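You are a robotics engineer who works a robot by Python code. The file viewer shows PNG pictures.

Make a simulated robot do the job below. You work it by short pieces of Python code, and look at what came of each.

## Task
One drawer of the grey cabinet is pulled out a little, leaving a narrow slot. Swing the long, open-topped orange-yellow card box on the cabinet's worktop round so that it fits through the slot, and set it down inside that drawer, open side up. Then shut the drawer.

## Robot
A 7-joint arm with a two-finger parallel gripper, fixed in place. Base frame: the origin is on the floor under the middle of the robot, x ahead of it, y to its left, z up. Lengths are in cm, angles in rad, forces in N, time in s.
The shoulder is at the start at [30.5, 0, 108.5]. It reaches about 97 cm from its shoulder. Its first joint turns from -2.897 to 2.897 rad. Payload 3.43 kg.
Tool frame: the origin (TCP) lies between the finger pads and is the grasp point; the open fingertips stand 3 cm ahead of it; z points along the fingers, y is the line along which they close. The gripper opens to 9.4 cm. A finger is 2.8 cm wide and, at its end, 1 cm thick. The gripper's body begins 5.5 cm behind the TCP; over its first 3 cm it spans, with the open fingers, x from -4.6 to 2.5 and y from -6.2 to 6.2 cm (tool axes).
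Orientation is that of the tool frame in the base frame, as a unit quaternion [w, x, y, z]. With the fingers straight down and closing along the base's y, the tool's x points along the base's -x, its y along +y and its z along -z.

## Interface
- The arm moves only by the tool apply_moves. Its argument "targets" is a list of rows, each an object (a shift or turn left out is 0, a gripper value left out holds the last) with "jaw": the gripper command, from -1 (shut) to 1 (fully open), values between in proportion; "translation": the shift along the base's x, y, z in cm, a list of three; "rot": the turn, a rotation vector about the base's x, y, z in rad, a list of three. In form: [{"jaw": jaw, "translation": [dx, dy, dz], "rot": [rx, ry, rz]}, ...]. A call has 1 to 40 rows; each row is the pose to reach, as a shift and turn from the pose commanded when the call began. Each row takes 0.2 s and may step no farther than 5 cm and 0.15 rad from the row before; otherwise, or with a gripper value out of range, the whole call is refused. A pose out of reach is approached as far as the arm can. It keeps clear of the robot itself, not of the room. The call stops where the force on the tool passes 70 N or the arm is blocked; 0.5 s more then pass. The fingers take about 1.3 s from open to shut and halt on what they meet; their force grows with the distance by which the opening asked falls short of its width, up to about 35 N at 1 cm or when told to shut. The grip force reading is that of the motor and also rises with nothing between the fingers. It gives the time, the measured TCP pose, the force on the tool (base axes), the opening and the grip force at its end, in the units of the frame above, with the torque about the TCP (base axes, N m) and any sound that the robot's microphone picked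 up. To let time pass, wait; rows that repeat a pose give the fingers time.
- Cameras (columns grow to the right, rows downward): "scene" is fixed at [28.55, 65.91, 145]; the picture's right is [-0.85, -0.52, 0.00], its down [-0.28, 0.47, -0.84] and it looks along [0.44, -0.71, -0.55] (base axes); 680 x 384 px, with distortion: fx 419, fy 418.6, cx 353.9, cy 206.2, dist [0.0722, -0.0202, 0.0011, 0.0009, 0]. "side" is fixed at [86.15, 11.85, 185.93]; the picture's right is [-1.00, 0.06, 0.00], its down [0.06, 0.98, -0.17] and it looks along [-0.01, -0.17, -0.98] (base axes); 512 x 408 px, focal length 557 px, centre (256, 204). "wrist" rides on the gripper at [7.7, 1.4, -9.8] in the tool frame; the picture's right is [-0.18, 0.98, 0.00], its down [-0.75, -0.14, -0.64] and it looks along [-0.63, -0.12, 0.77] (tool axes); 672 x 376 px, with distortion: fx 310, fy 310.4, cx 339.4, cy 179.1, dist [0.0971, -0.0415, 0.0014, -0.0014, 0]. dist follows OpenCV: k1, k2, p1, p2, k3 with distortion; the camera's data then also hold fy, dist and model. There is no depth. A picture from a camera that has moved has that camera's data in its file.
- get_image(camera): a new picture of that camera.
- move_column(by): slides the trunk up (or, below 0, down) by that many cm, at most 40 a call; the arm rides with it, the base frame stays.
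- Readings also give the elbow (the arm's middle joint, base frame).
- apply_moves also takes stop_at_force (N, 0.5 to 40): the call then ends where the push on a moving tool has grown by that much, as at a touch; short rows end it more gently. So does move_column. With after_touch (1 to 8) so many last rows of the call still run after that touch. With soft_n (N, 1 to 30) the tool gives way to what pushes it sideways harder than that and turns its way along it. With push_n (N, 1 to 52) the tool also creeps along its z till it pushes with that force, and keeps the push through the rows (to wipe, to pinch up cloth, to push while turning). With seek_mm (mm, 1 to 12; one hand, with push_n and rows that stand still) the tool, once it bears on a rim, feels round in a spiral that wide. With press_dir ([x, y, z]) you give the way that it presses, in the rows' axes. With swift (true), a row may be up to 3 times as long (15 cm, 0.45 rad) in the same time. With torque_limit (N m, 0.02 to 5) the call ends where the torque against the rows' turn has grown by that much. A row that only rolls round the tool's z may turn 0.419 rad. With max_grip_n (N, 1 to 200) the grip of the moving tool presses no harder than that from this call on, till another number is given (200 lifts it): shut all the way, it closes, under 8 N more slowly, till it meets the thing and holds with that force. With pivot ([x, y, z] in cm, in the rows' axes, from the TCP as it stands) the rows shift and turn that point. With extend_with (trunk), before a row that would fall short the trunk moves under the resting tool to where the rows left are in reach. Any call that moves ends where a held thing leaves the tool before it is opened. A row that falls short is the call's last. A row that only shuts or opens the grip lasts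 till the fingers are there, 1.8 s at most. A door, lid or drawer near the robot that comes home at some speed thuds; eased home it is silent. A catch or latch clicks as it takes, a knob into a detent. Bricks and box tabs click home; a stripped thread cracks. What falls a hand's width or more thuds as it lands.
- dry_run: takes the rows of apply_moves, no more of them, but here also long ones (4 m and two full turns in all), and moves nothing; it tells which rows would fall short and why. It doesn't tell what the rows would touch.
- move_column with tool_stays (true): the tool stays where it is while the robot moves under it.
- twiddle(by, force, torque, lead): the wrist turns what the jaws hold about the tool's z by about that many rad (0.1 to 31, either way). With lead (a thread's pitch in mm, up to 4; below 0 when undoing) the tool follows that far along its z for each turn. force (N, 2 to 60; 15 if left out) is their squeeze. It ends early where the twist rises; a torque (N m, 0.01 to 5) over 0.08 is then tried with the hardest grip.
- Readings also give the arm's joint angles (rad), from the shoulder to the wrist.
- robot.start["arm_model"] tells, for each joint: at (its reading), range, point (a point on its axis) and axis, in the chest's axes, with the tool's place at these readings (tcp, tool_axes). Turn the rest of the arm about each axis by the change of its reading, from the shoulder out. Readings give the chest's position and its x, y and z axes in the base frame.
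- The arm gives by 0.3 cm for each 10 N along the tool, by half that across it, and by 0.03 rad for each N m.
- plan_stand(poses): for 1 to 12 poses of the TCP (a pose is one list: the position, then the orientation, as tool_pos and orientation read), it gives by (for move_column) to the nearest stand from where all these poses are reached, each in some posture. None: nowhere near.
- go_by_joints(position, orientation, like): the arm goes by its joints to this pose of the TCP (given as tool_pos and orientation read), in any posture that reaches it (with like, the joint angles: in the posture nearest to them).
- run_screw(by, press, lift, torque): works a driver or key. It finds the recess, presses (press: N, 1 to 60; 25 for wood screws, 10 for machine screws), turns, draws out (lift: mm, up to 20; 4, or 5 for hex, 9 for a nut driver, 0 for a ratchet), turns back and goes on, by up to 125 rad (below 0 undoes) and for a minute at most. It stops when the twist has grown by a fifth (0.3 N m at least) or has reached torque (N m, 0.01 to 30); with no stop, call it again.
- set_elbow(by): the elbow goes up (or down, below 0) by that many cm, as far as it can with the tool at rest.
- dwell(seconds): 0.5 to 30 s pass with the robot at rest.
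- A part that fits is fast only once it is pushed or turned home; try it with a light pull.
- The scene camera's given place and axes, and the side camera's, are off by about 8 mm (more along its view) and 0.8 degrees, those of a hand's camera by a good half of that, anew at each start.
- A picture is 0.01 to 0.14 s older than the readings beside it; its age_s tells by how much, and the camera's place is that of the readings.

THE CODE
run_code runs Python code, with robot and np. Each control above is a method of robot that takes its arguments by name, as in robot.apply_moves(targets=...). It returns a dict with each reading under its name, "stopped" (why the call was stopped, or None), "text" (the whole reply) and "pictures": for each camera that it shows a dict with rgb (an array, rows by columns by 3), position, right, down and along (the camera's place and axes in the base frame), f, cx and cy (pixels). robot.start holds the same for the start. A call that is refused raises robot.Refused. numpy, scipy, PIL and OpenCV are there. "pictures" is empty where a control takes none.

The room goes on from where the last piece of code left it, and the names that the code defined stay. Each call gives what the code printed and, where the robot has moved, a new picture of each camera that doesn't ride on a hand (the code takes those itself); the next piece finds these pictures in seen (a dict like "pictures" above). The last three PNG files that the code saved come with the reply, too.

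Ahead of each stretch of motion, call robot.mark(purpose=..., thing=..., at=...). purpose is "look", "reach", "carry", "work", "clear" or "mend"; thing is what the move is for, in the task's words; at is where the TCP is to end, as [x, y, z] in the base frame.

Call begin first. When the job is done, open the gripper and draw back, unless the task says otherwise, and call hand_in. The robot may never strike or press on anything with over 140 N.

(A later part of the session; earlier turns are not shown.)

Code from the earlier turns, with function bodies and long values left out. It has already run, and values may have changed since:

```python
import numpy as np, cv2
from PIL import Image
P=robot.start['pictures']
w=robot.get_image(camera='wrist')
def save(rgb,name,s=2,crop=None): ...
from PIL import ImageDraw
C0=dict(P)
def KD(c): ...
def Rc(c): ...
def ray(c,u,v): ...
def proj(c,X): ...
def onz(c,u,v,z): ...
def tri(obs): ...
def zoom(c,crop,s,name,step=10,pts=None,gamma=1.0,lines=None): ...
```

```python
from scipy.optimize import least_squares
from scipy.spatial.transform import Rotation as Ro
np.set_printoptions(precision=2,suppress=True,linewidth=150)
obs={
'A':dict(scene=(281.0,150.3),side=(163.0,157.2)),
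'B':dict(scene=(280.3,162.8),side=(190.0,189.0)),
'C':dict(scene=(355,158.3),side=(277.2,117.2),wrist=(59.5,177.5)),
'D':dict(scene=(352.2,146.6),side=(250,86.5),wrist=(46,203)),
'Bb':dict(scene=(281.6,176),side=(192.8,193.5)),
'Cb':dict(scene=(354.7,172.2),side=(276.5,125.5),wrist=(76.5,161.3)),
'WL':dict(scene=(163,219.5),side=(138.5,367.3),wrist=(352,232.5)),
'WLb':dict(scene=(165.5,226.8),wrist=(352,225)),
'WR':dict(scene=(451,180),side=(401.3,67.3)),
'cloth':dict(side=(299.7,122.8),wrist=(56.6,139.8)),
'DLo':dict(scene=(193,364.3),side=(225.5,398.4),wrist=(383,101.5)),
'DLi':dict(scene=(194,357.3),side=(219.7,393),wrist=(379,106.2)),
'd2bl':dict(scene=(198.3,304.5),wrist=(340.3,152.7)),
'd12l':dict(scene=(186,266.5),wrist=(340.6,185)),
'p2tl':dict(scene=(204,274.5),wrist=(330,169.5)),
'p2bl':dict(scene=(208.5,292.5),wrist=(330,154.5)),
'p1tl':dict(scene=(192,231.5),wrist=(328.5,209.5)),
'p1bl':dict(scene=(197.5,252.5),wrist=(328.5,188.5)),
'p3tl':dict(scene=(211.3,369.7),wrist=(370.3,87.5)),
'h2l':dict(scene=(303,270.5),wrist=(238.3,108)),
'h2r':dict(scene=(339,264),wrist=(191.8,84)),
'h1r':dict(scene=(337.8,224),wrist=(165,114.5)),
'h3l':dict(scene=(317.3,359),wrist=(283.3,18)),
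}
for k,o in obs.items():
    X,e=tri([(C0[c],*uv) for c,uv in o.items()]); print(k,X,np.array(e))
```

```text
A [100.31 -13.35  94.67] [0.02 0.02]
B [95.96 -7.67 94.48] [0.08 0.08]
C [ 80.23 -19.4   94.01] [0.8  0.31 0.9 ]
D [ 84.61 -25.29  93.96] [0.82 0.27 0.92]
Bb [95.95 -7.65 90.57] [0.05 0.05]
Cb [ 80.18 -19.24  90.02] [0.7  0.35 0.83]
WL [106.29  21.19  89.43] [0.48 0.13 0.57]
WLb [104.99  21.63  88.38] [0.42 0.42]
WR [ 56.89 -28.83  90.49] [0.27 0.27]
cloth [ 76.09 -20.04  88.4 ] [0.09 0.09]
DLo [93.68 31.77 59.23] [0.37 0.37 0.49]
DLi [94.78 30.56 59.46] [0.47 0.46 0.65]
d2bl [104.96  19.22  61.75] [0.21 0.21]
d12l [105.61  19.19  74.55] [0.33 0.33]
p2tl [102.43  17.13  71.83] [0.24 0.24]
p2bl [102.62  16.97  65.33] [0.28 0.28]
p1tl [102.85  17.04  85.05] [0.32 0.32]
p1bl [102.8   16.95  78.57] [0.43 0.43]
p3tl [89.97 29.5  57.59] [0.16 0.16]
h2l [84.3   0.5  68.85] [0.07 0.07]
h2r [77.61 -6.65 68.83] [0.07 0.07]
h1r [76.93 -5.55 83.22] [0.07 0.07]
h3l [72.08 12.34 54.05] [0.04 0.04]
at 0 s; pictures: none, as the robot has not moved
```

```python
def pert(c,p):
    d=dict(c); R=Rc(c)@Ro.from_rotvec(p[3:6]).as_matrix().T
    d['right'],d['down'],d['along']=R; d['position']=np.array(c['position'],float)+p[:3]; return d
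init=dict(x0=106,y0=21,th=np.radians(225.5),zt=90,W=70,t=2.5,uL=1.5,nf=-1.5,z12=74.5,z2b=61.5,pu=5,nD=15,tD=1.9,zD=60.5,
 bx=90.3,by=-16.4,bth=np.radians(216.6),bL=19.6,bW=7.2,bH=4,fr=3,cu=50,cn=-7,hu=35,hw=4.8,hz=68.5,hn=-2,dz=13.5,
 sL=4,sR=66,zs=57,zf=50,st=1.2,nI=12)
names=list(init)
def cab(q,u,n,z):
    U=np.array([np.cos(q['th']),np.sin(q['th']),0]); N=np.array([U[1],-U[0],0])
    return np.array([q['x0'],q['y0'],0])+u*U+n*N+np.array([0,0,z])
def box(q,a,b,h):
    U=np.array([np.cos(q['bth']),np.sin(q['bth']),0]); N=np.array([U[1],-U[0],0])
    return np.array([q['bx'],q['by'],q['zt']])+a*q['bL']/2*U+b*q['bW']/2*N+np.array([0,0,h*q['bH']])
def model(q):
    m={}
    m['A']=box(q,-1,-1,1);m['B']=box(q,-1,1,1);m['C']=box(q,1,1,1);m['D']=box(q,1,-1,1);m['Bb']=box(q,-1,1,0);m['Cb']=box(q,1,1,0)
    m['WL']=cab(q,0,0,q['zt']);m['WLb']=cab(q,0,0,q['zt']-q['t']);m['WR']=cab(q,q['W'],0,q['zt'])
    m['cloth']=cab(q,q['cu'],q['cn'],q['zt']+.1)
    zD=q['z2b']-0.3
    m['DLo']=cab(q,q['uL'],q['nD'],zD);m['DLi']=cab(q,q['uL'],q['nD']-q['tD'],zD)
    m['d2bl']=cab(q,q['uL'],q['nf'],q['z2b']);m['d12l']=cab(q,q['uL'],q['nf'],q['z12'])
    dz=q['z12']-q['z2b']+0.15
    m['p2tl']=cab(q,q['pu'],q['nf'],q['z12']-0.15-q['fr']);m['p2bl']=cab(q,q['pu'],q['nf'],q['z2b']+q['fr'])
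    m['p1tl']=m['p2tl']+[0,0,dz];m['p1bl']=m['p2bl']+[0,0,dz]
    m['p3tl']=cab(q,q['pu'],q['nD'],zD-q['fr'])
    m['h2l']=cab(q,q['W']/2-q['hw'],q['hn'],q['hz']);m['h2r']=cab(q,q['W']/2+q['hw'],q['hn'],q['hz'])
    m['h1r']=m['h2r']+[0,0,dz]
    m['h3l']=cab(q,q['W']/2-q['hw'],q['hn']+q['nD']-q['nf'],q['hz']-dz)
    m['DRb']=cab(q,q['W']-q['uL'],q['nD'],zD-dz+0.3)
    m['p3tr']=cab(q,q['W']-q['pu'],q['nD'],zD-q['fr'])
    m['p3br']=cab(q,q['W']-q['pu'],q['nD'],zD-dz+0.3+q['fr'])
    m['p2tr']=cab(q,q['W']-q['pu'],q['nf'],q['z12']-0.15-q['fr']);m['p2br']=cab(q,q['W']-q['pu'],q['nf'],q['z2b']+q['fr'])
    return m
obs['DRb']=dict(scene=(455.2,341.5));obs['p3tr']=dict(scene=(447,320.3));obs['p3br']=dict(scene=(445.3,335.5))
obs['p2tr']=dict(wrist=(30.5,11.8));obs['p2br']=dict(wrist=(56,2.5))
cams=['scene','side','wrist']
def unpack(x):
    q=dict(zip(names,x[:len(names)])); cs={c:pert(C0[c],x[len(names)+6*i:len(names)+6*i+6]) for i,c in enumerate(cams)}
    return q,cs
def res(x,show=False):
    q,cs=unpack(x); m=model(q); r=[]
    for k,o in obs.items():
        for c,uv in o.items():
            e=proj(cs[c],m[k])[0]-uv; r+=list(e/0.6)
            if show: print(k,c,e)
    for i,c in enumerate(cams):
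        p=x[len(names)+6*i:len(names)+6*i+6]; s=0.55 if c=='wrist' else 1
        r+=list(p[:3]/(0.6*s))+list(p[3:]/(np.radians(0.5)*s))
    r+=list((x[:len(names)]-x0[:len(names)])*0.01)
    return np.array(r)
x0=np.array([init[n] for n in names]+[0]*18,float)
sol=least_squares(res,x0,loss='soft_l1')
q,cs=unpack(sol.x); res(sol.x,True)
cov=np.linalg.inv(sol.jac.T@sol.jac); sd=np.sqrt(np.diag(cov))
for i,n in enumerate(names): print(n,round(q[n],3),round(sd[i],3))
print(np.degrees(q['th']),np.degrees(q['bth']))
for i,c in enumerate(cams): p=sol.x[len(names)+6*i:][:6]; print(c,p[:3],np.degrees(p[3:]))
```

```text
A scene [ 0.41 -0.1 ]
A side [-0.1  -0.02]
B scene [-0.16 -0.17]
B side [0.   0.01]
C scene [-0.27  0.33]
C side [ 0.2  -0.13]
C wrist [-0.14 -0.1 ]
D scene [-0.03 -0.01]
D side [0.05 0.17]
D wrist [0.18 0.15]
Bb scene [0.23 0.2 ]
Bb side [-0.14  0.14]
Cb scene [ 0.17 -0.11]
Cb side [ 0.01 -1.03]
Cb wrist [ 0.45 -0.18]
WL scene [0.25 0.05]
WL side [-0.13  0.03]
WL wrist [0.23 0.15]
WLb scene [0.12 0.01]
WLb wrist [-0.1   0.05]
WR scene [ 0.29 -0.88]
WR side [0.04 0.33]
cloth side [-0.11  0.15]
cloth wrist [-0.12 -0.01]
DLo scene [-0.18 -0.14]
DLo side [ 0.19 -0.02]
DLo wrist [-0.04 -0.36]
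DLi scene [-0.6   0.63]
DLi side [ 0.05 -0.08]
DLi wrist [-0.45  0.25]
d2bl scene [-0.35  0.05]
d2bl wrist [ 0.26 -0.01]
d12l scene [ 0.3  -0.38]
d12l wrist [ 0.19 -0.09]
p2tl scene [-0.19 -0.04]
p2tl wrist [-0.5   0.01]
p2bl scene [0.34 0.14]
p2bl wrist [ 0.05 -0.11]
p1tl scene [-0.23  0.08]
p1tl wrist [-0.49 -0.38]
p1bl scene [0.18 0.02]
p1bl wrist [0.27 0.54]
p3tl scene [-0.01  0.41]
p3tl wrist [0.66 0.1 ]
h2l scene [ 0.3 -0.2]
h2l wrist [-0.37  0.16]
h2r scene [0.28 0.  ]
h2r wrist [ 0.34 -0.89]
h1r scene [-0.1   0.32]
h1r wrist [-0.21 -0.02]
h3l scene [ 0.2  -0.32]
h3l wrist [0.22 0.29]
DRb scene [-0.6   0.19]
p3tr scene [ 0.04 -0.75]
p3br scene [-0.77  0.23]
p2tr wrist [-0.15 -0.1 ]
p2br wrist [-0.15  0.42]
x0 106.485 0.577
y0 21.376 0.373
th 3.929 0.004
zt 88.89 0.628
W 71.018 0.671
t 2.061 0.145
uL 1.14 0.124
nf -2.382 0.209
z12 72.411 0.802
z2b 58.475 0.947
pu 4.63 0.116
nD 16.495 0.215
tD 1.746 0.131
zD 60.5 100.0
bx 90.284 0.479
by -16.58 0.557
bth 3.782 0.006
bL 19.691 0.198
bW 7.348 0.113
bH 4.1 0.106
fr 3.582 0.084
cu 50.47 0.478
cn -7.269 0.138
hu 35.0 100.0
hw 5.169 0.078
hz 64.153 0.906
hn -2.222 0.286
dz 13.5 100.0
sL 4.0 100.0
sR 66.0 100.0
zs 57.0 100.0
zf 50.0 100.0
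st 1.2 100.0
nI 12.0 100.0
225.0886740247194 216.7144464284696
scene [-0.35 -0.17 -0.2 ] [ 0.92 -0.16 -0.16]
side [0.04 0.12 0.01] [ 0.06  0.09 -0.25]
wrist [0.08 0.01 0.06] [ 0.04 -0.13  0.04]
at 0 s; pictures: none, as the robot has not moved
```

```python
U=np.array([np.cos(q['th']),np.sin(q['th']),0]); N=np.array([U[1],-U[0],0]); Z=np.array([0,0,1.]); O=np.array([q['x0'],q['y0'],0])
def tocab(X): X=np.array(X,float)-O; return np.array([X@U,X@N,X@Z]).T
def fromcab(u,n,z): return O+u*U+n*N+z*Z
def raycab(c,u,v):
    o,d=ray(c,u,v); return tocab(o),np.array([d@U,d@N,d@Z])
# floor lines
L=[('side',(338,141),1),('side',(383,178),1),('scene',(405.5,267.5),1),('scene',(427.5,308.5),1),('wrist',(99,14.5),1),('wrist',(100.5,1),1),
   ('scene',(220.7,301),0),('scene',(220,352),0),('wrist',(355,92),0),('wrist',(319,141),0)]
for c,uv,s in L:
    o,d=raycab(cs[c],*uv)
    print(c,s,[np.round((o+d*(z-o[2])/d[2])[0] if s==0 else q['W']-(o+d*(z-o[2])/d[2])[0],2) for z in (44,45,46,47,48,49,50)])
print('side-top lines')
for c,uv,s in [('side',(348,130.5),1),('side',(345,134),1),('side',(231,368.5),0),('side',(179.5,322.5),0),('side',(174,329.5),0),('side',(226,377),0),('scene',(208.5,354),0),('scene',(211.5,308),0),('wrist',(364,101),0),('wrist',(332,142),0),('wrist',(74.5,3),1),('wrist',(80,4),1)]:
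    o,d=raycab(cs[c],*uv)
    print(c,s,uv,[np.round((o+d*(z-o[2])/d[2])[0] if s==0 else q['W']-(o+d*(z-o[2])/d[2])[0],2) for z in (48,50,52,53,54,55,56,57)])
print('front inner line n')
for c,uv in [('side',(231,368.5)),('side',(279,312)),('side',(360,217)),('side',(238,371)),('side',(279,323))]:
    o,d=raycab(cs[c],*uv); print(uv,[np.round((o+d*(z-o[2])/d[2])[1],2) for z in (46,48,50,52,54,56,58)])
print('handles')
for uv,z in [((274.5,226),78.5),((329.5,289),50.5)]:
    print(tocab(onz(cs['side'],*uv,z)))
print('shoulder',tocab([30.5,0,108.5]),'box',tocab(box(q,0,0,0)),'tcp',tocab(robot.start['tool_pos']))
print('bottle base', onz(cs['side'],162.5,200,q['zt']+1), onz(cs['scene'],264,171,q['zt']))
for z in (100,104,108,112): print(z,onz(cs['side'],137,172,z))
print('base corner',[ (z,onz(cs['side'],422,347,z),tocab(onz(cs['side'],422,347,z))) for z in (20,30,40)])
r=robot.dry_run(targets=[{"jaw":1,"translation":[25.7,-43,-20],"rot":[0,0,0.64]}]); print(r)
```

```text
side 1 [np.float64(3.99), np.float64(4.31), np.float64(4.64), np.float64(4.96), np.float64(5.28), np.float64(5.61), np.float64(5.93)]
side 1 [np.float64(3.97), np.float64(4.3), np.float64(4.62), np.float64(4.95), np.float64(5.27), np.float64(5.6), np.float64(5.92)]
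scene 1 [np.float64(3.9), np.float64(4.33), np.float64(4.76), np.float64(5.18), np.float64(5.61), np.float64(6.04), np.float64(6.47)]
scene 1 [np.float64(3.68), np.float64(4.11), np.float64(4.54), np.float64(4.97), np.float64(5.41), np.float64(5.84), np.float64(6.27)]
wrist 1 [np.float64(3.86), np.float64(4.28), np.float64(4.7), np.float64(5.12), np.float64(5.54), np.float64(5.97), np.float64(6.39)]
wrist 1 [np.float64(3.69), np.float64(4.11), np.float64(4.54), np.float64(4.96), np.float64(5.38), np.float64(5.81), np.float64(6.23)]
scene 0 [np.float64(4.26), np.float64(4.46), np.float64(4.65), np.float64(4.84), np.float64(5.04), np.float64(5.23), np.float64(5.43)]
scene 0 [np.float64(4.49), np.float64(4.69), np.float64(4.88), np.float64(5.07), np.float64(5.26), np.float64(5.45), np.float64(5.65)]
wrist 0 [np.float64(4.11), np.float64(4.41), np.float64(4.72), np.float64(5.02), np.float64(5.32), np.float64(5.62), np.float64(5.93)]
wrist 0 [np.float64(3.87), np.float64(4.18), np.float64(4.48), np.float64(4.79), np.float64(5.1), np.float64(5.4), np.float64(5.71)]
side-top lines
side 1 (348, 130.5) [np.float64(1.43), np.float64(2.14), np.float64(2.84), np.float64(3.19), np.float64(3.54), np.float64(3.9), np.float64(4.25), np.float64(4.6)]
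side 1 (345, 134) [np.float64(2.66), np.float64(3.35), np.float64(4.04), np.float64(4.38), np.float64(4.72), np.float64(5.07), np.float64(5.41), np.float64(5.75)]
side 0 (231, 368.5) [np.float64(5.5), np.float64(5.72), np.float64(5.95), np.float64(6.06), np.float64(6.17), np.float64(6.29), np.float64(6.4), np.float64(6.51)]
side 0 (179.5, 322.5) [np.float64(5.35), np.float64(5.58), np.float64(5.81), np.float64(5.92), np.float64(6.03), np.float64(6.15), np.float64(6.26), np.float64(6.37)]
side 0 (174, 329.5) [np.float64(3.26), np.float64(3.51), np.float64(3.77), np.float64(3.9), np.float64(4.03), np.float64(4.16), np.float64(4.29), np.float64(4.41)]
side 0 (226, 377) [np.float64(3.25), np.float64(3.51), np.float64(3.77), np.float64(3.89), np.float64(4.02), np.float64(4.15), np.float64(4.28), np.float64(4.41)]
scene 0 (208.5, 354) [np.float64(2.29), np.float64(2.74), np.float64(3.18), np.float64(3.41), np.float64(3.63), np.float64(3.85), np.float64(4.07), np.float64(4.3)]
scene 0 (211.5, 308) [np.float64(2.42), np.float64(2.86), np.float64(3.3), np.float64(3.52), np.float64(3.74), np.float64(3.97), np.float64(4.19), np.float64(4.41)]
wrist 0 (364, 101) [np.float64(1.58), np.float64(2.27), np.float64(2.97), np.float64(3.32), np.float64(3.67), np.float64(4.01), np.float64(4.36), np.float64(4.71)]
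wrist 0 (332, 142) [np.float64(1.49), np.float64(2.19), np.float64(2.89), np.float64(3.24), np.float64(3.59), np.float64(3.94), np.float64(4.28), np.float64(4.63)]
wrist 1 (74.5, 3) [np.float64(0.71), np.float64(1.68), np.float64(2.64), np.float64(3.12), np.float64(3.6), np.float64(4.08), np.float64(4.56), np.float64(5.04)]
wrist 1 (80, 4) [np.float64(1.74), np.float64(2.68), np.float64(3.62), np.float64(4.08), np.float64(4.55), np.float64(5.02), np.float64(5.49), np.float64(5.96)]
front inner line n
(231, 368.5) [np.float64(13.7), np.float64(13.61), np.float64(13.53), np.float64(13.44), np.float64(13.36), np.float64(13.27), np.float64(13.19)]
(279, 312) [np.float64(13.7), np.float64(13.62), np.float64(13.53), np.float64(13.45), np.float64(13.36), np.float64(13.28), np.float64(13.19)]
(360, 217) [np.float64(13.77), np.float64(13.68), np.float64(13.6), np.float64(13.51), np.float64(13.42), np.float64(13.34), np.float64(13.25)]
(238, 371) [np.float64(15.36), np.float64(15.25), np.float64(15.15), np.float64(15.04), np.float64(14.93), np.float64(14.82), np.float64(14.71)]
(279, 323) [np.float64(15.43), np.float64(15.32), np.float64(15.21), np.float64(15.1), np.float64(14.99), np.float64(14.88), np.float64(14.77)]
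handles
[34.51  0.95 78.5 ]
[35.16 19.13 50.5 ]
shoulder [ 68.78  38.72 108.5 ] box [ 38.32 -15.32  88.89] tcp [ 26.04  33.25 121.06]
bottle base [101.21  -6.76  89.89] [102.03  -7.53  88.89]
100 [103.48  -9.56 100.  ]
104 [102.68  -8.56 104.  ]
108 [101.87  -7.56 108.  ]
112 [101.07  -6.56 112.  ]
base corner [(20, array([38.81, 27.86, 20.  ]), array([43.19, 52.51, 20.  ])), (30, array([41.66, 26.91, 30.  ]), array([41.85, 49.81, 30.  ])), (40, array([44.52, 25.95, 40.  ]), array([40.51, 47.11, 40.  ]))]
{'stopped': None, 'text': 'every row is in reach', 'every row is in reach': '', 'pictures': {}}
at 0 s; pictures: scene, side
```

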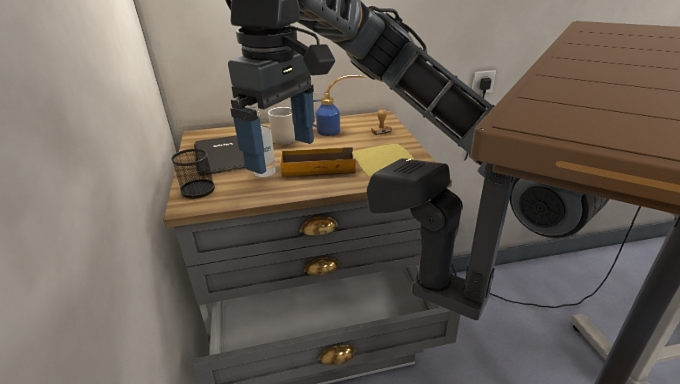

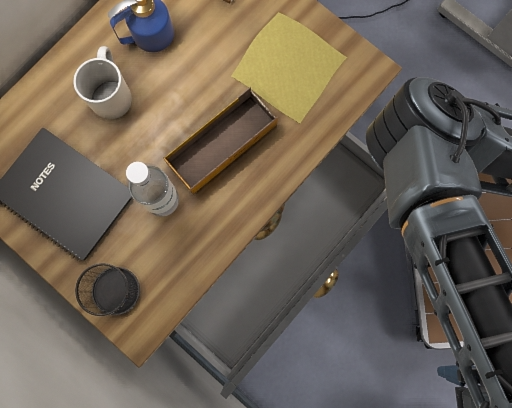

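```python
AM=robot.start['arm_model']
q0=np.array(AM['at']); PT=np.array(AM['point']); AX=np.array(AM['axis']); AX/=np.linalg.norm(AX,axis=1)[:,None]
RNG=np.array(AM['range']); CH=np.array(robot.start['chest position']); CA=np.array(robot.start['chest axes']).T
T0=np.array(AM['tcp']); R0=np.array(AM['tool_axes']).T
def fk(j,dz=0):
    R=np.eye(3);t=np.zeros(3);pts=[];axs=[]
    for i in range(7):
        pts.append(R@PT[i]+t); axs.append(R@AX[i])
        Ri=Ro.from_rotvec(AX[i]*(j[i]-q0[i])).as_matrix()
        t=t+R@(PT[i]-Ri@PT[i]); R=R@Ri
    b=CH+[0,0,dz]
    return b+CA@(R@T0+t),CA@R@R0,np.array(pts)@CA.T+b,np.array(axs)@CA.T
p,R,pts,axs=fk(q0); print(p,R,pts,sep='\n')
def Rdown(yaw): # tool x at yaw
    x=np.array([np.cos(yaw),np.sin(yaw),0]); z=np.array([0,0,-1.]); return np.array([x,np.cross(z,x),z]).T
def quat(R):
    a=Ro.from_matrix(R).as_quat(); return [float(a[3]),float(a[0]),float(a[1]),float(a[2])]
def Rq(o): return Ro.from_quat([o[1],o[2],o[3],o[0]]).as_matrix()
def ik(p,R,j0,j3=None,dz=0):
    def f(j):
        a,b,_,_=fk(j,dz); r=list(a-p)+list(30*Ro.from_matrix(b@R.T).as_rotvec())
        if j3 is not None: r.append(30*(j[2]-j3))
        r+=list(0.01*(j-j0)); return r
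    s=least_squares(f,np.clip(j0,RNG[:,0]+1e-3,RNG[:,1]-1e-3),bounds=(RNG[:,0],RNG[:,1]))
    return s.x,np.linalg.norm(s.fun[:6])
def cabdist(X):
    c=np.atleast_2d(tocab(X)); lo=np.array([0,-50,0]);hi=np.array([q['W'],0,q['zt']])
    return np.linalg.norm(np.maximum(np.maximum(lo-c,c-hi),0),axis=1)
def linkclear(j,dz=0):
    p,R,pts,axs=fk(j,dz)
    s=np.linspace(0,1,30)[:,None]
    fa=pts[3]+(pts[5]-pts[3])*s; ua=pts[1]+(pts[3]-pts[1])*s
    return cabdist(ua).min(),cabdist(fa).min(),tocab(pts[3])
Rg=Rdown(q['bth']); Rp=Rdown(q['th'])
pg=box(q,0,0,0)+[0,0,3.6]
for name,pp,RR in [('grasp',pg,Rg),('u18',fromcab(18,6.5,50.5),Rp),('u35',fromcab(35,7,50.5),Rp),('u52',fromcab(52,6.5,50.5),Rp)]:
    for j3 in (-1,-0.5,0,0.5,1.0):
        j,e=ik(pp,RR,np.array([0,1.5,j3,1.2,0,-0.5,1.]),j3)
        print(name,j3,j,round(e,2),linkclear(j))
```

```text
[ 64.35  26.2  121.21]
[[-1.  0.  0.]
 [ 0.  1. -0.]
 [-0. -0. -1.]]
[[ 30.48  -0.05 118.48]
 [ 30.48  -0.05 108.48]
 [ 41.28  -2.86 113.13]
 [ 66.55  -5.97 125.86]
 [ 68.16   4.19 132.19]
 [ 64.3   26.2  141.71]
 [ 64.32  26.2  134.71]]
grasp -1 [ 0.84  1.26 -1.03  1.44  1.16 -2.01 -0.22] 1.05 (np.float64(9.296144859669141), np.float64(9.296144859669141), array([67.75, -0.43, 98.19]))
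grasp -0.5 [ 0.64  1.08 -0.61  1.3   0.73 -2.01 -0.51] 8.41 (np.float64(4.099424263276379), np.float64(4.099424263276379), array([61.28,  2.43, 92.19]))
grasp 0 [ 0.27  1.34  0.    0.57 -0.   -2.01 -0.91] 11.53 (np.float64(14.790718515583729), np.float64(14.790718515583729), array([ 49.1 ,   3.76, 103.19]))
grasp 0.5 [-0.1   1.08  0.61  1.3  -0.73 -2.01 -1.31] 8.41 (np.float64(13.8985412257717), np.float64(9.641843573149654), array([41.67, 13.5 , 92.19]))
grasp 1.0 [-0.3   1.26  1.03  1.44  1.98  2.01  1.55] 1.06 (np.float64(19.87699833720779), np.float64(15.650465604743511), array([35.88, 17.57, 98.18]))
u18 -1 [ 0.23  0.71 -1.    0.97  0.58 -1.43 -0.24] 0.0 (np.float64(16.835082595903888), np.float64(6.495645793596129), array([51.4 , 16.84, 79.22]))
u18 -0.5 [ 0.03  0.59 -0.5   0.97  0.27 -1.51 -0.41] 0.0 (np.float64(21.507474333705566), np.float64(6.495113514267581), array([50.08, 21.51, 77.  ]))
u18 0 [-0.22  0.56 -0.    0.97 -0.   -1.53 -0.56] 0.0 (np.float64(25.50407778166997), np.float64(6.494594157909387), array([48.  , 25.5 , 76.39]))
u18 0.5 [-0.47  0.59  0.5   0.97 -0.27 -1.51 -0.72] 0.0 (np.float64(29.08917329239263), np.float64(6.494060674493767), array([45.27, 29.09, 77.  ]))
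u18 1.0 [-0.67  0.71  1.    0.97  2.56  1.43  2.25] 0.0 (np.float64(32.287819292759565), np.float64(6.494521219816442), array([41.62, 32.29, 79.21]))
u35 -1 [ 0.77  0.26 -1.    1.56  0.22 -1.7  -0.54] 0.0 (np.float64(26.215144327507616), np.float64(6.994669121492492), array([65.33, 26.22, 70.14]))
u35 -0.5 [ 0.39  0.18 -0.5   1.56  0.09 -1.72 -0.67] 0.0 (np.float64(29.50523201754064), np.float64(6.994240452817414), array([62.95, 29.51, 69.51]))
u35 0 [-0.03  0.17 -0.    1.56 -0.   -1.72 -0.75] 0.0 (np.float64(31.533657205933025), np.float64(6.993952722166925), array([61.18, 31.53, 69.39]))
u35 0.5 [-0.46  0.18  0.5   1.56 -0.09 -1.72 -0.84] 0.0 (np.float64(33.43118915180615), np.float64(6.993664081317675), array([59.27, 33.43, 69.5 ]))
u35 1.0 [-0.83  0.3   1.01  1.53  2.86  1.7   2.16] 1.02 (np.float64(35.93838088694726), np.float64(6.671629554488384), array([54.84, 35.94, 70.6 ]))
u52 -1 [ 1.45 -0.17 -1.    1.85 -0.15 -1.75 -1.27] 0.0 (np.float64(39.548223413846166), np.float64(6.4922428543568715), array([63.25, 40.51, 68.43]))
u52 -0.5 [ 0.85 -0.1  -0.5   1.85 -0.05 -1.76 -1.15] 0.0 (np.float64(38.859721813879666), np.float64(6.492641769221178), array([66.94, 39.03, 68.05]))
u52 0 [ 0.3  -0.08  0.    1.85 -0.   -1.76 -1.09] 0.0 (np.float64(38.21860210856524), np.float64(6.492827051565403), array([68.58, 38.22, 68.01]))
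u52 0.5 [-0.24 -0.1   0.5   1.85  0.05 -1.76 -1.03] 0.0 (np.float64(37.33002169590469), np.float64(6.493012169747088), array([70.19, 37.33, 68.05]))
u52 1.0 [-0.68  0.15  1.04  1.67  2.86  1.84  1.95] 6.89 (np.float64(34.46192520439522), np.float64(1.7401490042587957), array([61.13, 34.46, 68.97]))
at 0 s; pictures: none, as the robot has not moved
```

```python
def jac(j,dz=0):
    p,R,pts,axs=fk(j,dz); return p,R,np.vstack([np.cross(axs,p-pts).T/100,axs.T])
def track(j,poses,dz=0,k=0.0):
    out=[];j=np.array(j,float)
    for pp,RR in poses:
        for it in range(12):
            p,R,J=jac(j,dz); e=np.r_[(pp-p)/100,Ro.from_matrix(RR@R.T).as_rotvec()]
            W=np.ones(7)
            for _ in range(3):
                Jw=J*W; dj=W*(Jw.T@np.linalg.solve(Jw@Jw.T+1e-5*np.eye(6),e))
                bad=((j+dj>RNG[:,1])|(j+dj<RNG[:,0]))&(W>0)
                if not bad.any(): break
                W[bad]=0
            j=np.clip(j+dj,RNG[:,0],RNG[:,1])
        out.append(j.copy())
    return np.array(out)
from scipy.spatial.transform import Slerp
def line(p0,R0_,p1,R1,n=25):
    sl=Slerp([0,1],Ro.from_matrix([R0_,R1])); return [(p0+(p1-p0)*s,sl(s).as_matrix()) for s in np.linspace(0,1,n)[1:]]
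ps=np.array(robot.start['tool_pos']); Rs=Rq(robot.start['orientation'])
for dz in (0,10,15,20):
    print('dz',dz)
    j=q0; cur=(ps+[0,0,dz],Rs)
    for name,pp,RR in [('pre',pg+[0,0,12],Rg),('grasp',pg,Rg),('lift',pg+[0,0,6],Rg),('over',fromcab(45,7,97),Rp),('mid',fromcab(45,7,75),Rp),('place',fromcab(45,6.5,50.5),Rp)]:
        js=track(j,line(*cur,pp,RR),dz); j=js[-1]; cur=(pp,RR)
        cl=np.array([linkclear(a,dz)[:2] for a in js]).min(0)
        print('  ',name,j,round(np.linalg.norm(fk(j,dz)[0]-pp),2),cl,linkclear(j,dz)[2])
print(robot.plan_stand(poses=[list(map(float,pg))+quat(Rg),list(map(float,fromcab(45,6.5,50.5)))+quat(Rp)]))
```

```text
dz 0
   pre [ 0.88  1.62 -1.2   1.35  1.54 -1.95 -0.16] 0.0 [22.92 23.14] [ 68.89  -1.62 112.03]
   grasp [ 0.92  1.46 -1.31  1.45  1.42 -1.81 -0.15] 0.0 [16.05 16.05] [ 70.52  -1.58 104.94]
   lift [ 0.9   1.54 -1.25  1.41  1.49 -1.88 -0.15] 0.0 [16.19 16.19] [ 69.85  -1.76 108.41]
   over [ 1.09  1.43 -1.21  2.23  1.68 -1.94  0.35] 0.0 [16.67 16.67] [ 77.51  -0.61 104.25]
   mid [ 1.22  1.14 -1.68  2.2   1.16 -1.73  0.19] 0.0 [10.51  5.9 ] [80.55  3.97 91.31]
   place [ 1.24  0.9  -2.03  1.75  0.8  -1.33 -0.02] 0.0 [10.69  5.63] [79.03  9.85 81.99]
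dz 10
   pre [ 0.91  1.46 -1.26  1.44  1.42 -1.86 -0.15] 0.0 [26.45 26.45] [ 70.09  -1.63 115.34]
   grasp [ 0.93  1.31 -1.38  1.44  1.28 -1.72 -0.18] 0.0 [19.9 19.9] [ 70.79  -0.55 108.79]
   lift [ 0.92  1.38 -1.32  1.45  1.35 -1.79 -0.16] 0.0 [20.03 20.03] [ 70.59  -1.21 111.97]
   over [ 1.14  1.24 -1.4   2.26  1.42 -1.91  0.28] 0.0 [18.97 18.92] [ 78.64   1.4  106.21]
   mid [ 1.26  1.01 -1.85  2.06  0.95 -1.62  0.08] 0.0 [14.2   9.63] [80.92  7.29 95.99]
   place [ 1.19  0.76 -2.05  1.45  0.73 -1.16 -0.13] 0.0 [13.68  6.5 ] [75.98 13.13 87.93]
dz 15
   pre [ 0.92  1.39 -1.31  1.45  1.36 -1.81 -0.16] 0.0 [28.5 28.5] [ 70.49  -1.28 117.39]
   grasp [ 0.93  1.25 -1.42  1.41  1.23 -1.66 -0.2 ] 0.0 [22.29 22.29] [ 70.67   0.19 111.18]
   lift [ 0.93  1.32 -1.37  1.45  1.29 -1.74 -0.17] 0.0 [22.41 22.41] [ 70.75  -0.64 114.18]
   over [ 1.17  1.17 -1.5   2.25  1.29 -1.87  0.23] 0.0 [21.07 20.91] [ 79.39   2.82 108.02]
   mid [ 1.28  0.95 -1.92  1.97  0.87 -1.54  0.04] 0.0 [16.51  9.63] [80.71  8.73 99.  ]
   place [ 1.12  0.69 -2.02  1.26  0.72 -1.05 -0.19] 0.0 [14.77  6.5 ] [73.51 14.64 91.27]
dz 20
   pre [ 0.93  1.33 -1.36  1.45  1.3  -1.75 -0.17] 0.0 [30.85 30.85] [ 70.74  -0.77 119.74]
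   grasp [ 0.93  1.19 -1.47  1.37  1.18 -1.59 -0.22] 0.0 [24.99 24.1 ] [ 70.31   0.99 113.86]
   lift [ 0.93  1.26 -1.42  1.42  1.24 -1.67 -0.19] 0.0 [25.11 24.35] [ 70.71   0.03 116.7 ]
   over [ 1.21  1.11 -1.61  2.21  1.17 -1.81  0.18] 0.0 [23.76 23.38] [ 80.11   4.28 110.42]
   mid [ 1.28  0.9  -1.98  1.87  0.81 -1.46 -0.01] 0.0 [19.04  9.63] [ 80.15  10.   102.28]
   place [ 1.    0.62 -1.95  1.03  0.75 -0.92 -0.27] 0.0 [16.63  6.5 ] [70.03 16.16 94.89]
{'stopped': None, 'text': 'by: 0.0', 'by': 0.0, 'pictures': {}}
at 0 s; pictures: scene, side
```

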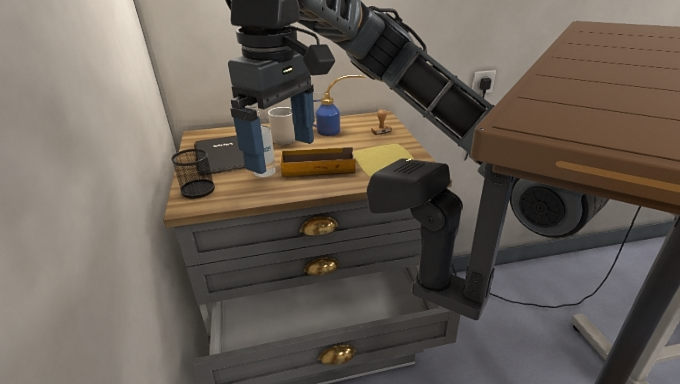

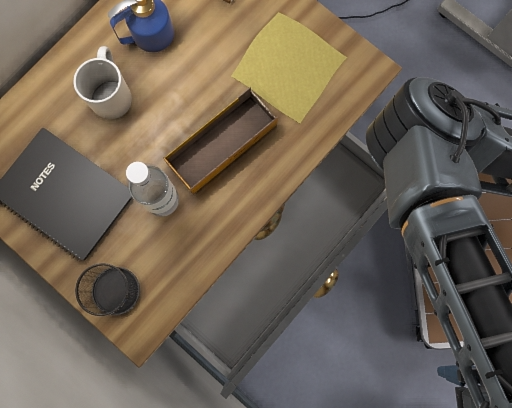

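```python
def Rtilt(a): # fingers lean toward the cabinet by a
    R=Ro.from_rotvec(U*a).as_matrix()@Rp
    if R[:,2]@N>0: R=Ro.from_rotvec(-U*a).as_matrix()@Rp
    return R
for uu in (20,24):
  for dz in (0,):
    print('u',uu,'dz',dz)
    j=q0; cur=(ps+[0,0,dz],Rs)
    for name,pp,RR in [('pre',pg+[0,0,12],Rg),('grasp',pg,Rg),('lift',pg+[0,0,6],Rg),('out',fromcab(33,5,98),Rp),('over',fromcab(uu,7,90),Rp),('mid',fromcab(uu,7,75),Rp),('place',fromcab(uu,6.8,50.5),Rp),('up',fromcab(uu,7,65),Rp),('front',fromcab(uu,24,63),Rtilt(.7)),('p0',fromcab(uu,21,55),Rtilt(.95)),('p1',fromcab(uu,0,55),Rtilt(.95))]:
        js=track(j,line(*cur,pp,RR),dz); j=js[-1]; cur=(pp,RR)
        cl=np.array([linkclear(a,dz)[:2] for a in js]).min(0)
        print('  ',name,j,round(np.linalg.norm(fk(j,dz)[0]-pp),2),cl,linkclear(j,dz)[2])
def rows_from(poses,p0,R0_,jaw=None):
    rows=[]
    for i,(pp,RR) in enumerate(poses):
        r={"translation":[float(v) for v in pp-p0],"rot":[float(v) for v in Ro.from_matrix(RR@R0_.T).as_rotvec()]}
        if jaw is not None: r['jaw']=float(jaw[i] if np.ndim(jaw) else jaw)
        rows.append(r)
    return rows
uu=22
key=[(pg+[0,0,12],Rg),(pg,Rg),(pg+[0,0,6],Rg),(fromcab(33,5,98),Rp),(fromcab(uu,7,90),Rp),(fromcab(uu,6.8,50.5),Rp),(fromcab(uu,7,65),Rp),(fromcab(uu,24,63),Rtilt(.7)),(fromcab(uu,21,55),Rtilt(.95)),(fromcab(uu,0,55),Rtilt(.95))]
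print(robot.dry_run(targets=rows_from(key,ps,Rs,1))['text'])
```

```text
u 20 dz 0
   pre [ 0.88  1.62 -1.2   1.35  1.54 -1.95 -0.16] 0.0 [22.92 23.14] [ 68.89  -1.62 112.03]
   grasp [ 0.92  1.46 -1.31  1.45  1.42 -1.81 -0.15] 0.0 [16.05 16.05] [ 70.52  -1.58 104.94]
   lift [ 0.9   1.54 -1.25  1.41  1.49 -1.88 -0.15] 0.0 [16.19 16.19] [ 69.85  -1.76 108.41]
   out [ 0.81  1.49 -1.24  1.92  1.61 -1.91  0.31] 0.0 [17.58 17.58] [ 66.19  -1.64 106.47]
   over [ 0.52  1.43 -1.37  1.62  1.44 -1.78  0.28] 0.0 [14.8 14.8] [ 54.76   1.06 103.66]
   mid [ 0.54  1.25 -1.54  1.56  1.25 -1.6   0.23] 0.0 [7.36 7.36] [55.65  2.6  95.78]
   place [ 0.4   0.97 -1.68  1.07  1.07 -1.21  0.02] 0.0 [5.18 5.17] [52.82  9.63 85.32]
   up [ 0.51  1.13 -1.63  1.43  1.14 -1.46  0.16] 0.0 [5.2  5.19] [55.41  4.7  91.11]
   front [ 0.13  1.1  -1.9   1.66  0.62 -1.87  0.87] 0.0 [5.24 5.24] [44.25 12.91 89.27]
   p0 [ 0.    1.02 -2.04  1.36  0.47 -1.82  0.93] 0.0 [13.05 13.05] [42.72 17.44 86.03]
   p1 [ 0.23  1.13 -2.13  1.17  0.44 -1.45  0.73] 0.0 [10.26 10.26] [47.27 10.25 89.41]
u 24 dz 0
   pre [ 0.88  1.62 -1.2   1.35  1.54 -1.95 -0.16] 0.0 [22.92 23.14] [ 68.89  -1.62 112.03]
   grasp [ 0.92  1.46 -1.31  1.45  1.42 -1.81 -0.15] 0.0 [16.05 16.05] [ 70.52  -1.58 104.94]
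   lift [ 0.9   1.54 -1.25  1.41  1.49 -1.88 -0.15] 0.0 [16.19 16.19] [ 69.85  -1.76 108.41]
   out [ 0.81  1.49 -1.24  1.92  1.61 -1.91  0.31] 0.0 [17.58 17.58] [ 66.19  -1.64 106.47]
   over [ 0.62  1.41 -1.37  1.75  1.45 -1.8   0.31] 0.0 [14.07 14.07] [ 58.41  -0.02 102.96]
   mid [ 0.64  1.23 -1.56  1.69  1.23 -1.62  0.25] 0.0 [6.36 6.36] [59.52  1.68 95.03]
   place [ 0.54  0.95 -1.74  1.23  1.01 -1.24  0.06] 0.0 [4. 4.] [57.24  8.19 84.55]
   up [ 0.63  1.11 -1.67  1.56  1.11 -1.48  0.19] 0.0 [4.03 4.03] [59.44  3.75 90.37]
   front [ 0.22  1.07 -1.93  1.79  0.57 -1.93  0.89] 0.0 [4.07 4.07] [47.26 11.4  87.81]
   p0 [ 0.1   1.   -2.08  1.49  0.41 -1.89  0.95] 0.0 [11.51 11.51] [45.57 15.34 84.99]
   p1 [ 0.34  1.14 -2.17  1.32  0.39 -1.5   0.76] 0.0 [8. 8.] [50.57  7.98 89.48]
every row is in reach
at 0 s; pictures: scene, side
```

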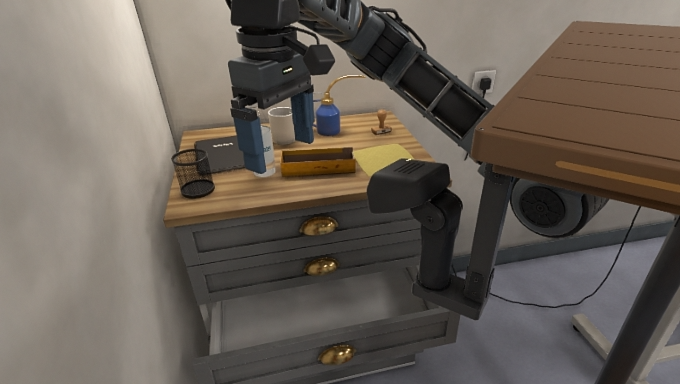

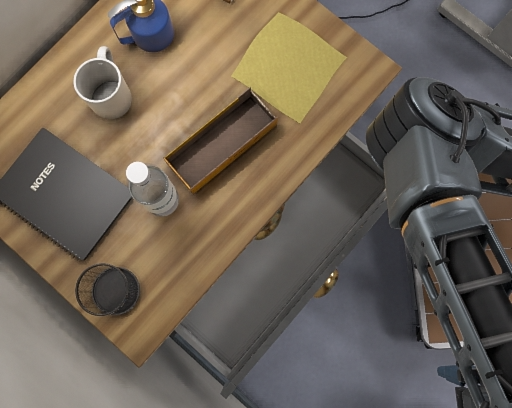

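```python
def swivels(pp,RR,dz):
    out=[];j=np.array([0.8,1.1,-1.5,1.5,1.2,-1.5,0.])
    for seq in (np.arange(-1.5,-2.56,-0.25),np.arange(-1.25,0.3,0.25)):
        jj=j.copy()
        for j3 in seq:
            jj,e=ik(pp,RR,jj,j3,dz)
            if e<0.2 and abs(jj[2]-j3)<0.03: out.append((j3,)+linkclear(jj,dz)[:2]+(jj[5],))
    return np.array(sorted(out))
for dz in (10,16,22):
    for uu in (20,35,50):
        s=''
        for z in (80,70,60,50.5):
            o=swivels(fromcab(uu,6.8,z),Rp,dz)
            s+=f' | z{z}: '+(f'ua {o[:,1].min():.1f} fa {o[:,2].min():.1f} j3 {o[0,0]:.2f}..{o[-1,0]:.2f}' if len(o) else 'none')
        print(dz,uu,s)
```

```text
10 20  | z80: ua 10.5 fa 10.5 j3 -2.50..-0.75 | z70: ua 10.5 fa 7.0 j3 -2.50..0.25 | z60: ua 11.8 fa 6.8 j3 -2.50..0.25 | z50.5: ua 16.8 fa 6.8 j3 -2.50..0.25
10 35  | z80: ua 8.4 fa 8.4 j3 -2.50..-1.50 | z70: ua 8.3 fa 6.9 j3 -2.50..0.25 | z60: ua 8.6 fa 4.8 j3 -2.50..0.25 | z50.5: ua 9.4 fa 5.7 j3 -2.50..0.25
10 50  | z80: ua 18.5 fa 12.0 j3 -2.50..-1.75 | z70: ua 32.4 fa 7.1 j3 -1.75..-1.75 | z60: ua 33.6 fa 6.8 j3 -2.50..0.25 | z50.5: ua 34.1 fa 6.8 j3 -2.50..0.25
16 20  | z80: ua 14.3 fa 13.4 j3 -2.50..0.25 | z70: ua 14.7 fa 7.0 j3 -2.50..0.25 | z60: ua 16.9 fa 6.8 j3 -2.50..0.25 | z50.5: none
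16 35  | z80: ua 12.8 fa 12.5 j3 -2.50..-1.25 | z70: ua 12.2 fa 7.0 j3 -2.50..0.25 | z60: ua 12.4 fa 5.8 j3 -2.50..0.25 | z50.5: ua 13.4 fa 6.8 j3 -2.50..0.25
16 50  | z80: ua 22.7 fa 13.4 j3 -2.50..-1.75 | z70: ua 34.3 fa 7.0 j3 -2.50..0.25 | z60: ua 33.4 fa 6.8 j3 -2.50..0.25 | z50.5: ua 34.7 fa 6.6 j3 -2.50..0.25
22 20  | z80: ua 18.6 fa 13.5 j3 -2.50..0.25 | z70: ua 19.7 fa 7.0 j3 -2.50..0.25 | z60: none | z50.5: none
22 35  | z80: ua 17.3 fa 13.5 j3 -2.50..0.25 | z70: ua 16.4 fa 7.0 j3 -2.50..0.25 | z60: ua 16.9 fa 6.7 j3 -2.50..0.25 | z50.5: ua 20.1 fa 6.8 j3 -2.50..0.25
22 50  | z80: ua 35.0 fa 13.5 j3 -2.50..0.25 | z70: ua 33.5 fa 7.0 j3 -2.50..0.25 | z60: ua 34.7 fa 6.8 j3 -2.50..0.25 | z50.5: ua 16.6 fa 6.8 j3 -2.50..0.25
at 0 s; pictures: none, as the robot has not moved
```

```python
from scipy.interpolate import PchipInterpolator, CubicSpline
cmd=[ps.copy(),Rs.copy()]
def smooth(keys,vmax=4.0,wmax=0.11,ramp=3,start=None,ease_out=True):
    ks=[start or tuple(cmd)]+list(keys)
    Pk=np.array([k[0] for k in ks]); R00=ks[0][1]
    rv=np.array([Ro.from_matrix(k[1]@R00.T).as_rotvec() for k in ks])
    d=np.r_[0,np.cumsum(np.maximum(np.linalg.norm(np.diff(Pk,axis=0),axis=1),np.linalg.norm(np.diff(rv,axis=0),axis=1)*vmax/wmax)+1e-6)]
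    # interpolate in the cabinet's axes so that straight parts stay straight
    f=PchipInterpolator(d,np.c_[tocab(Pk),rv]); ss=np.linspace(0,d[-1],800); Y=f(ss)
    L=np.r_[0,np.cumsum(np.maximum(np.linalg.norm(np.diff(Y[:,:3],axis=0),axis=1)/vmax,np.linalg.norm(np.diff(Y[:,3:],axis=0),axis=1)/wmax)+1e-9)]
    n=1
    while True:
        i=np.arange(1,n+1); v=np.minimum(1,i/(ramp+1))
        if ease_out: v=np.minimum(v,(n+1-i)/(ramp+1))
        if v.sum()>=L[-1]: break
        n+=1
    s=np.interp(np.cumsum(v)/v.sum()*L[-1],L,ss); Y=f(s)
    return [(fromcab(*y[:3]),Ro.from_rotvec(y[3:]).as_matrix()@R00) for y in Y]
log=[]
def go(poses,jaw=None,**kw):
    r=robot.apply_moves(targets=rows_from(poses,cmd[0],cmd[1],jaw),**kw)
    if r['stopped'] is None: cmd[0]=poses[-1][0].copy();cmd[1]=poses[-1][1].copy()
    else: cmd[0]=np.array(r['tool_pos']);cmd[1]=Rq(r['orientation'])
    log.append(r); print(r['text']); print('cab tcp',tocab(r['tool_pos']),'elbow',tocab(r['elbow']),'cmd',cmd[0])
    return r
pre=pg+[0,0,11]
path=smooth([((ps+pre)/2+[0,0,3],Rdown((np.pi+q['bth'])/2)),(pre,Rg)],vmax=4.2)
print(len(path),pre)
robot.mark(purpose='reach',thing='orange-yellow card box',at=[float(v) for v in pg])
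r=go(path,1)
W1=robot.get_image(camera='wrist')['pictures']['wrist']
save(W1['rgb'],'w1.png',2)
```

```text
16 [ 90.28 -16.58 103.49]
t: 4.3
tool_pos: [90.12, -16.66, 103.6]
orientation: [0.001, -0.317, 0.948, -0.001]
wrist_force: [0.1, 0.0, -0.2]
moment: [0.01, 0.03, -0.01]
gripper_width: 9.39
grip_force: 0.1
joint angles: [0.929, 1.752, -1.398, 1.377, 1.717, -1.772, -0.164]
elbow: [57.35, -29.49, 116.42]
joints allow a turn about the tool's z of: [3.142, -2.793]
trunk travel left (down, up): [-20.0, 29.0]
chest position: [30.65, 0.01, 108.47]
chest axes: [[1.0, 0.0, -0.0016], [0.0, 1.0, 0.0004], [0.0016, -0.0004, 1.0]]
cab tcp [ 38.49 -15.26 103.6 ] elbow [ 70.71  -1.11 116.42] cmd [ 90.28 -16.58 103.49]
at 4 s; pictures: scene, side, w1.png
```

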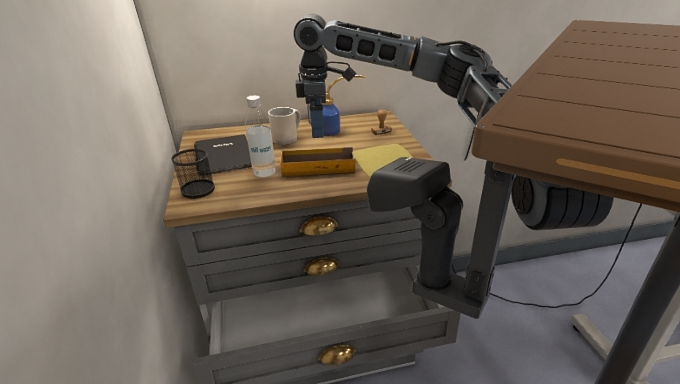

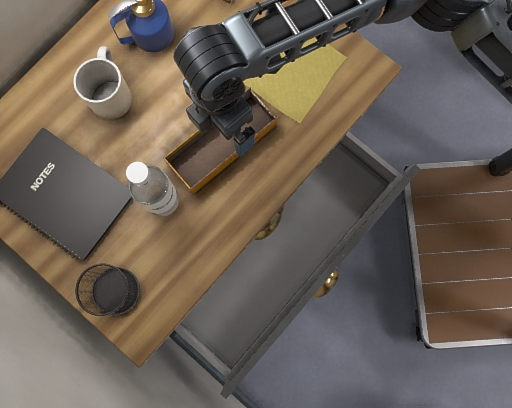

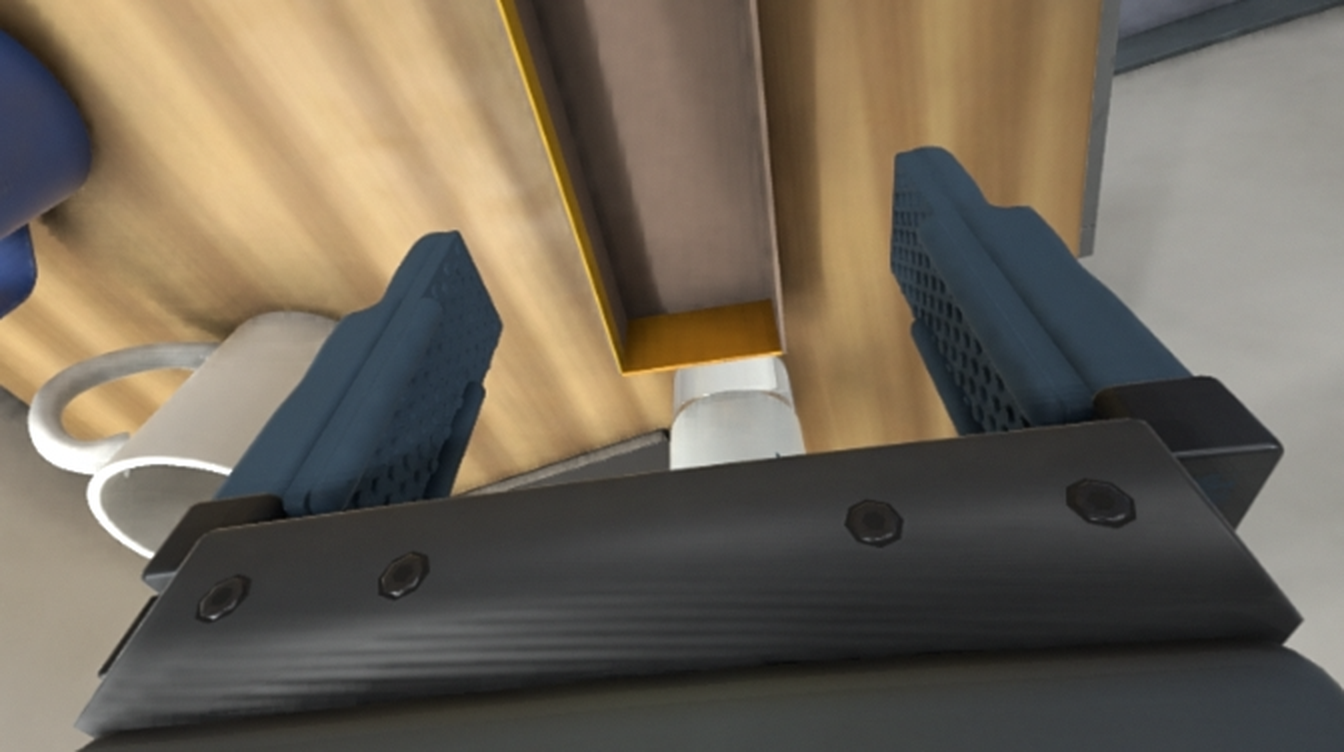

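```python
S1=dict(seen); r1=r
m=model(q)
def bl(c,q): 
    return [proj(c,[box(q,*a) for a in L]) for L in ([(0.5,-1,1),(-1,-1,1),(-1,1,1),(0.5,1,1)],[(0.5,-1,0),(-1,-1,0),(-1,1,0),(0.5,1,0)])]
zoom(W1,(230,0,420,200),6,'a.png',lines=bl(W1,q),gamma=0.8)
zoom(W1,(430,0,600,170),6,'b.png',gamma=0.8,pts=proj(W1,[m['WL'],m['WLb']]))
zoom(W1,(180,90,280,210),8,'c.png',gamma=0.7)
print({a:b for a,b in W1.items() if a!='rgb'})
```

```text
{'position': array([ 83.18, -20.09, 113.5 ]), 'right': array([-0.44,  0.9 , -0.  ]), 'down': array([0.69, 0.34, 0.64]), 'along': array([ 0.58,  0.28, -0.77]), 'f': 310.0, 'cx': 339.4, 'cy': 179.1, 'fy': 310.4, 'dist': array([ 0.1 , -0.04,  0.  , -0.  ,  0.  ]), 'model': 'radial', 'age_s': 0.108}
at 4 s; pictures: a.png, b.png, c.png
```

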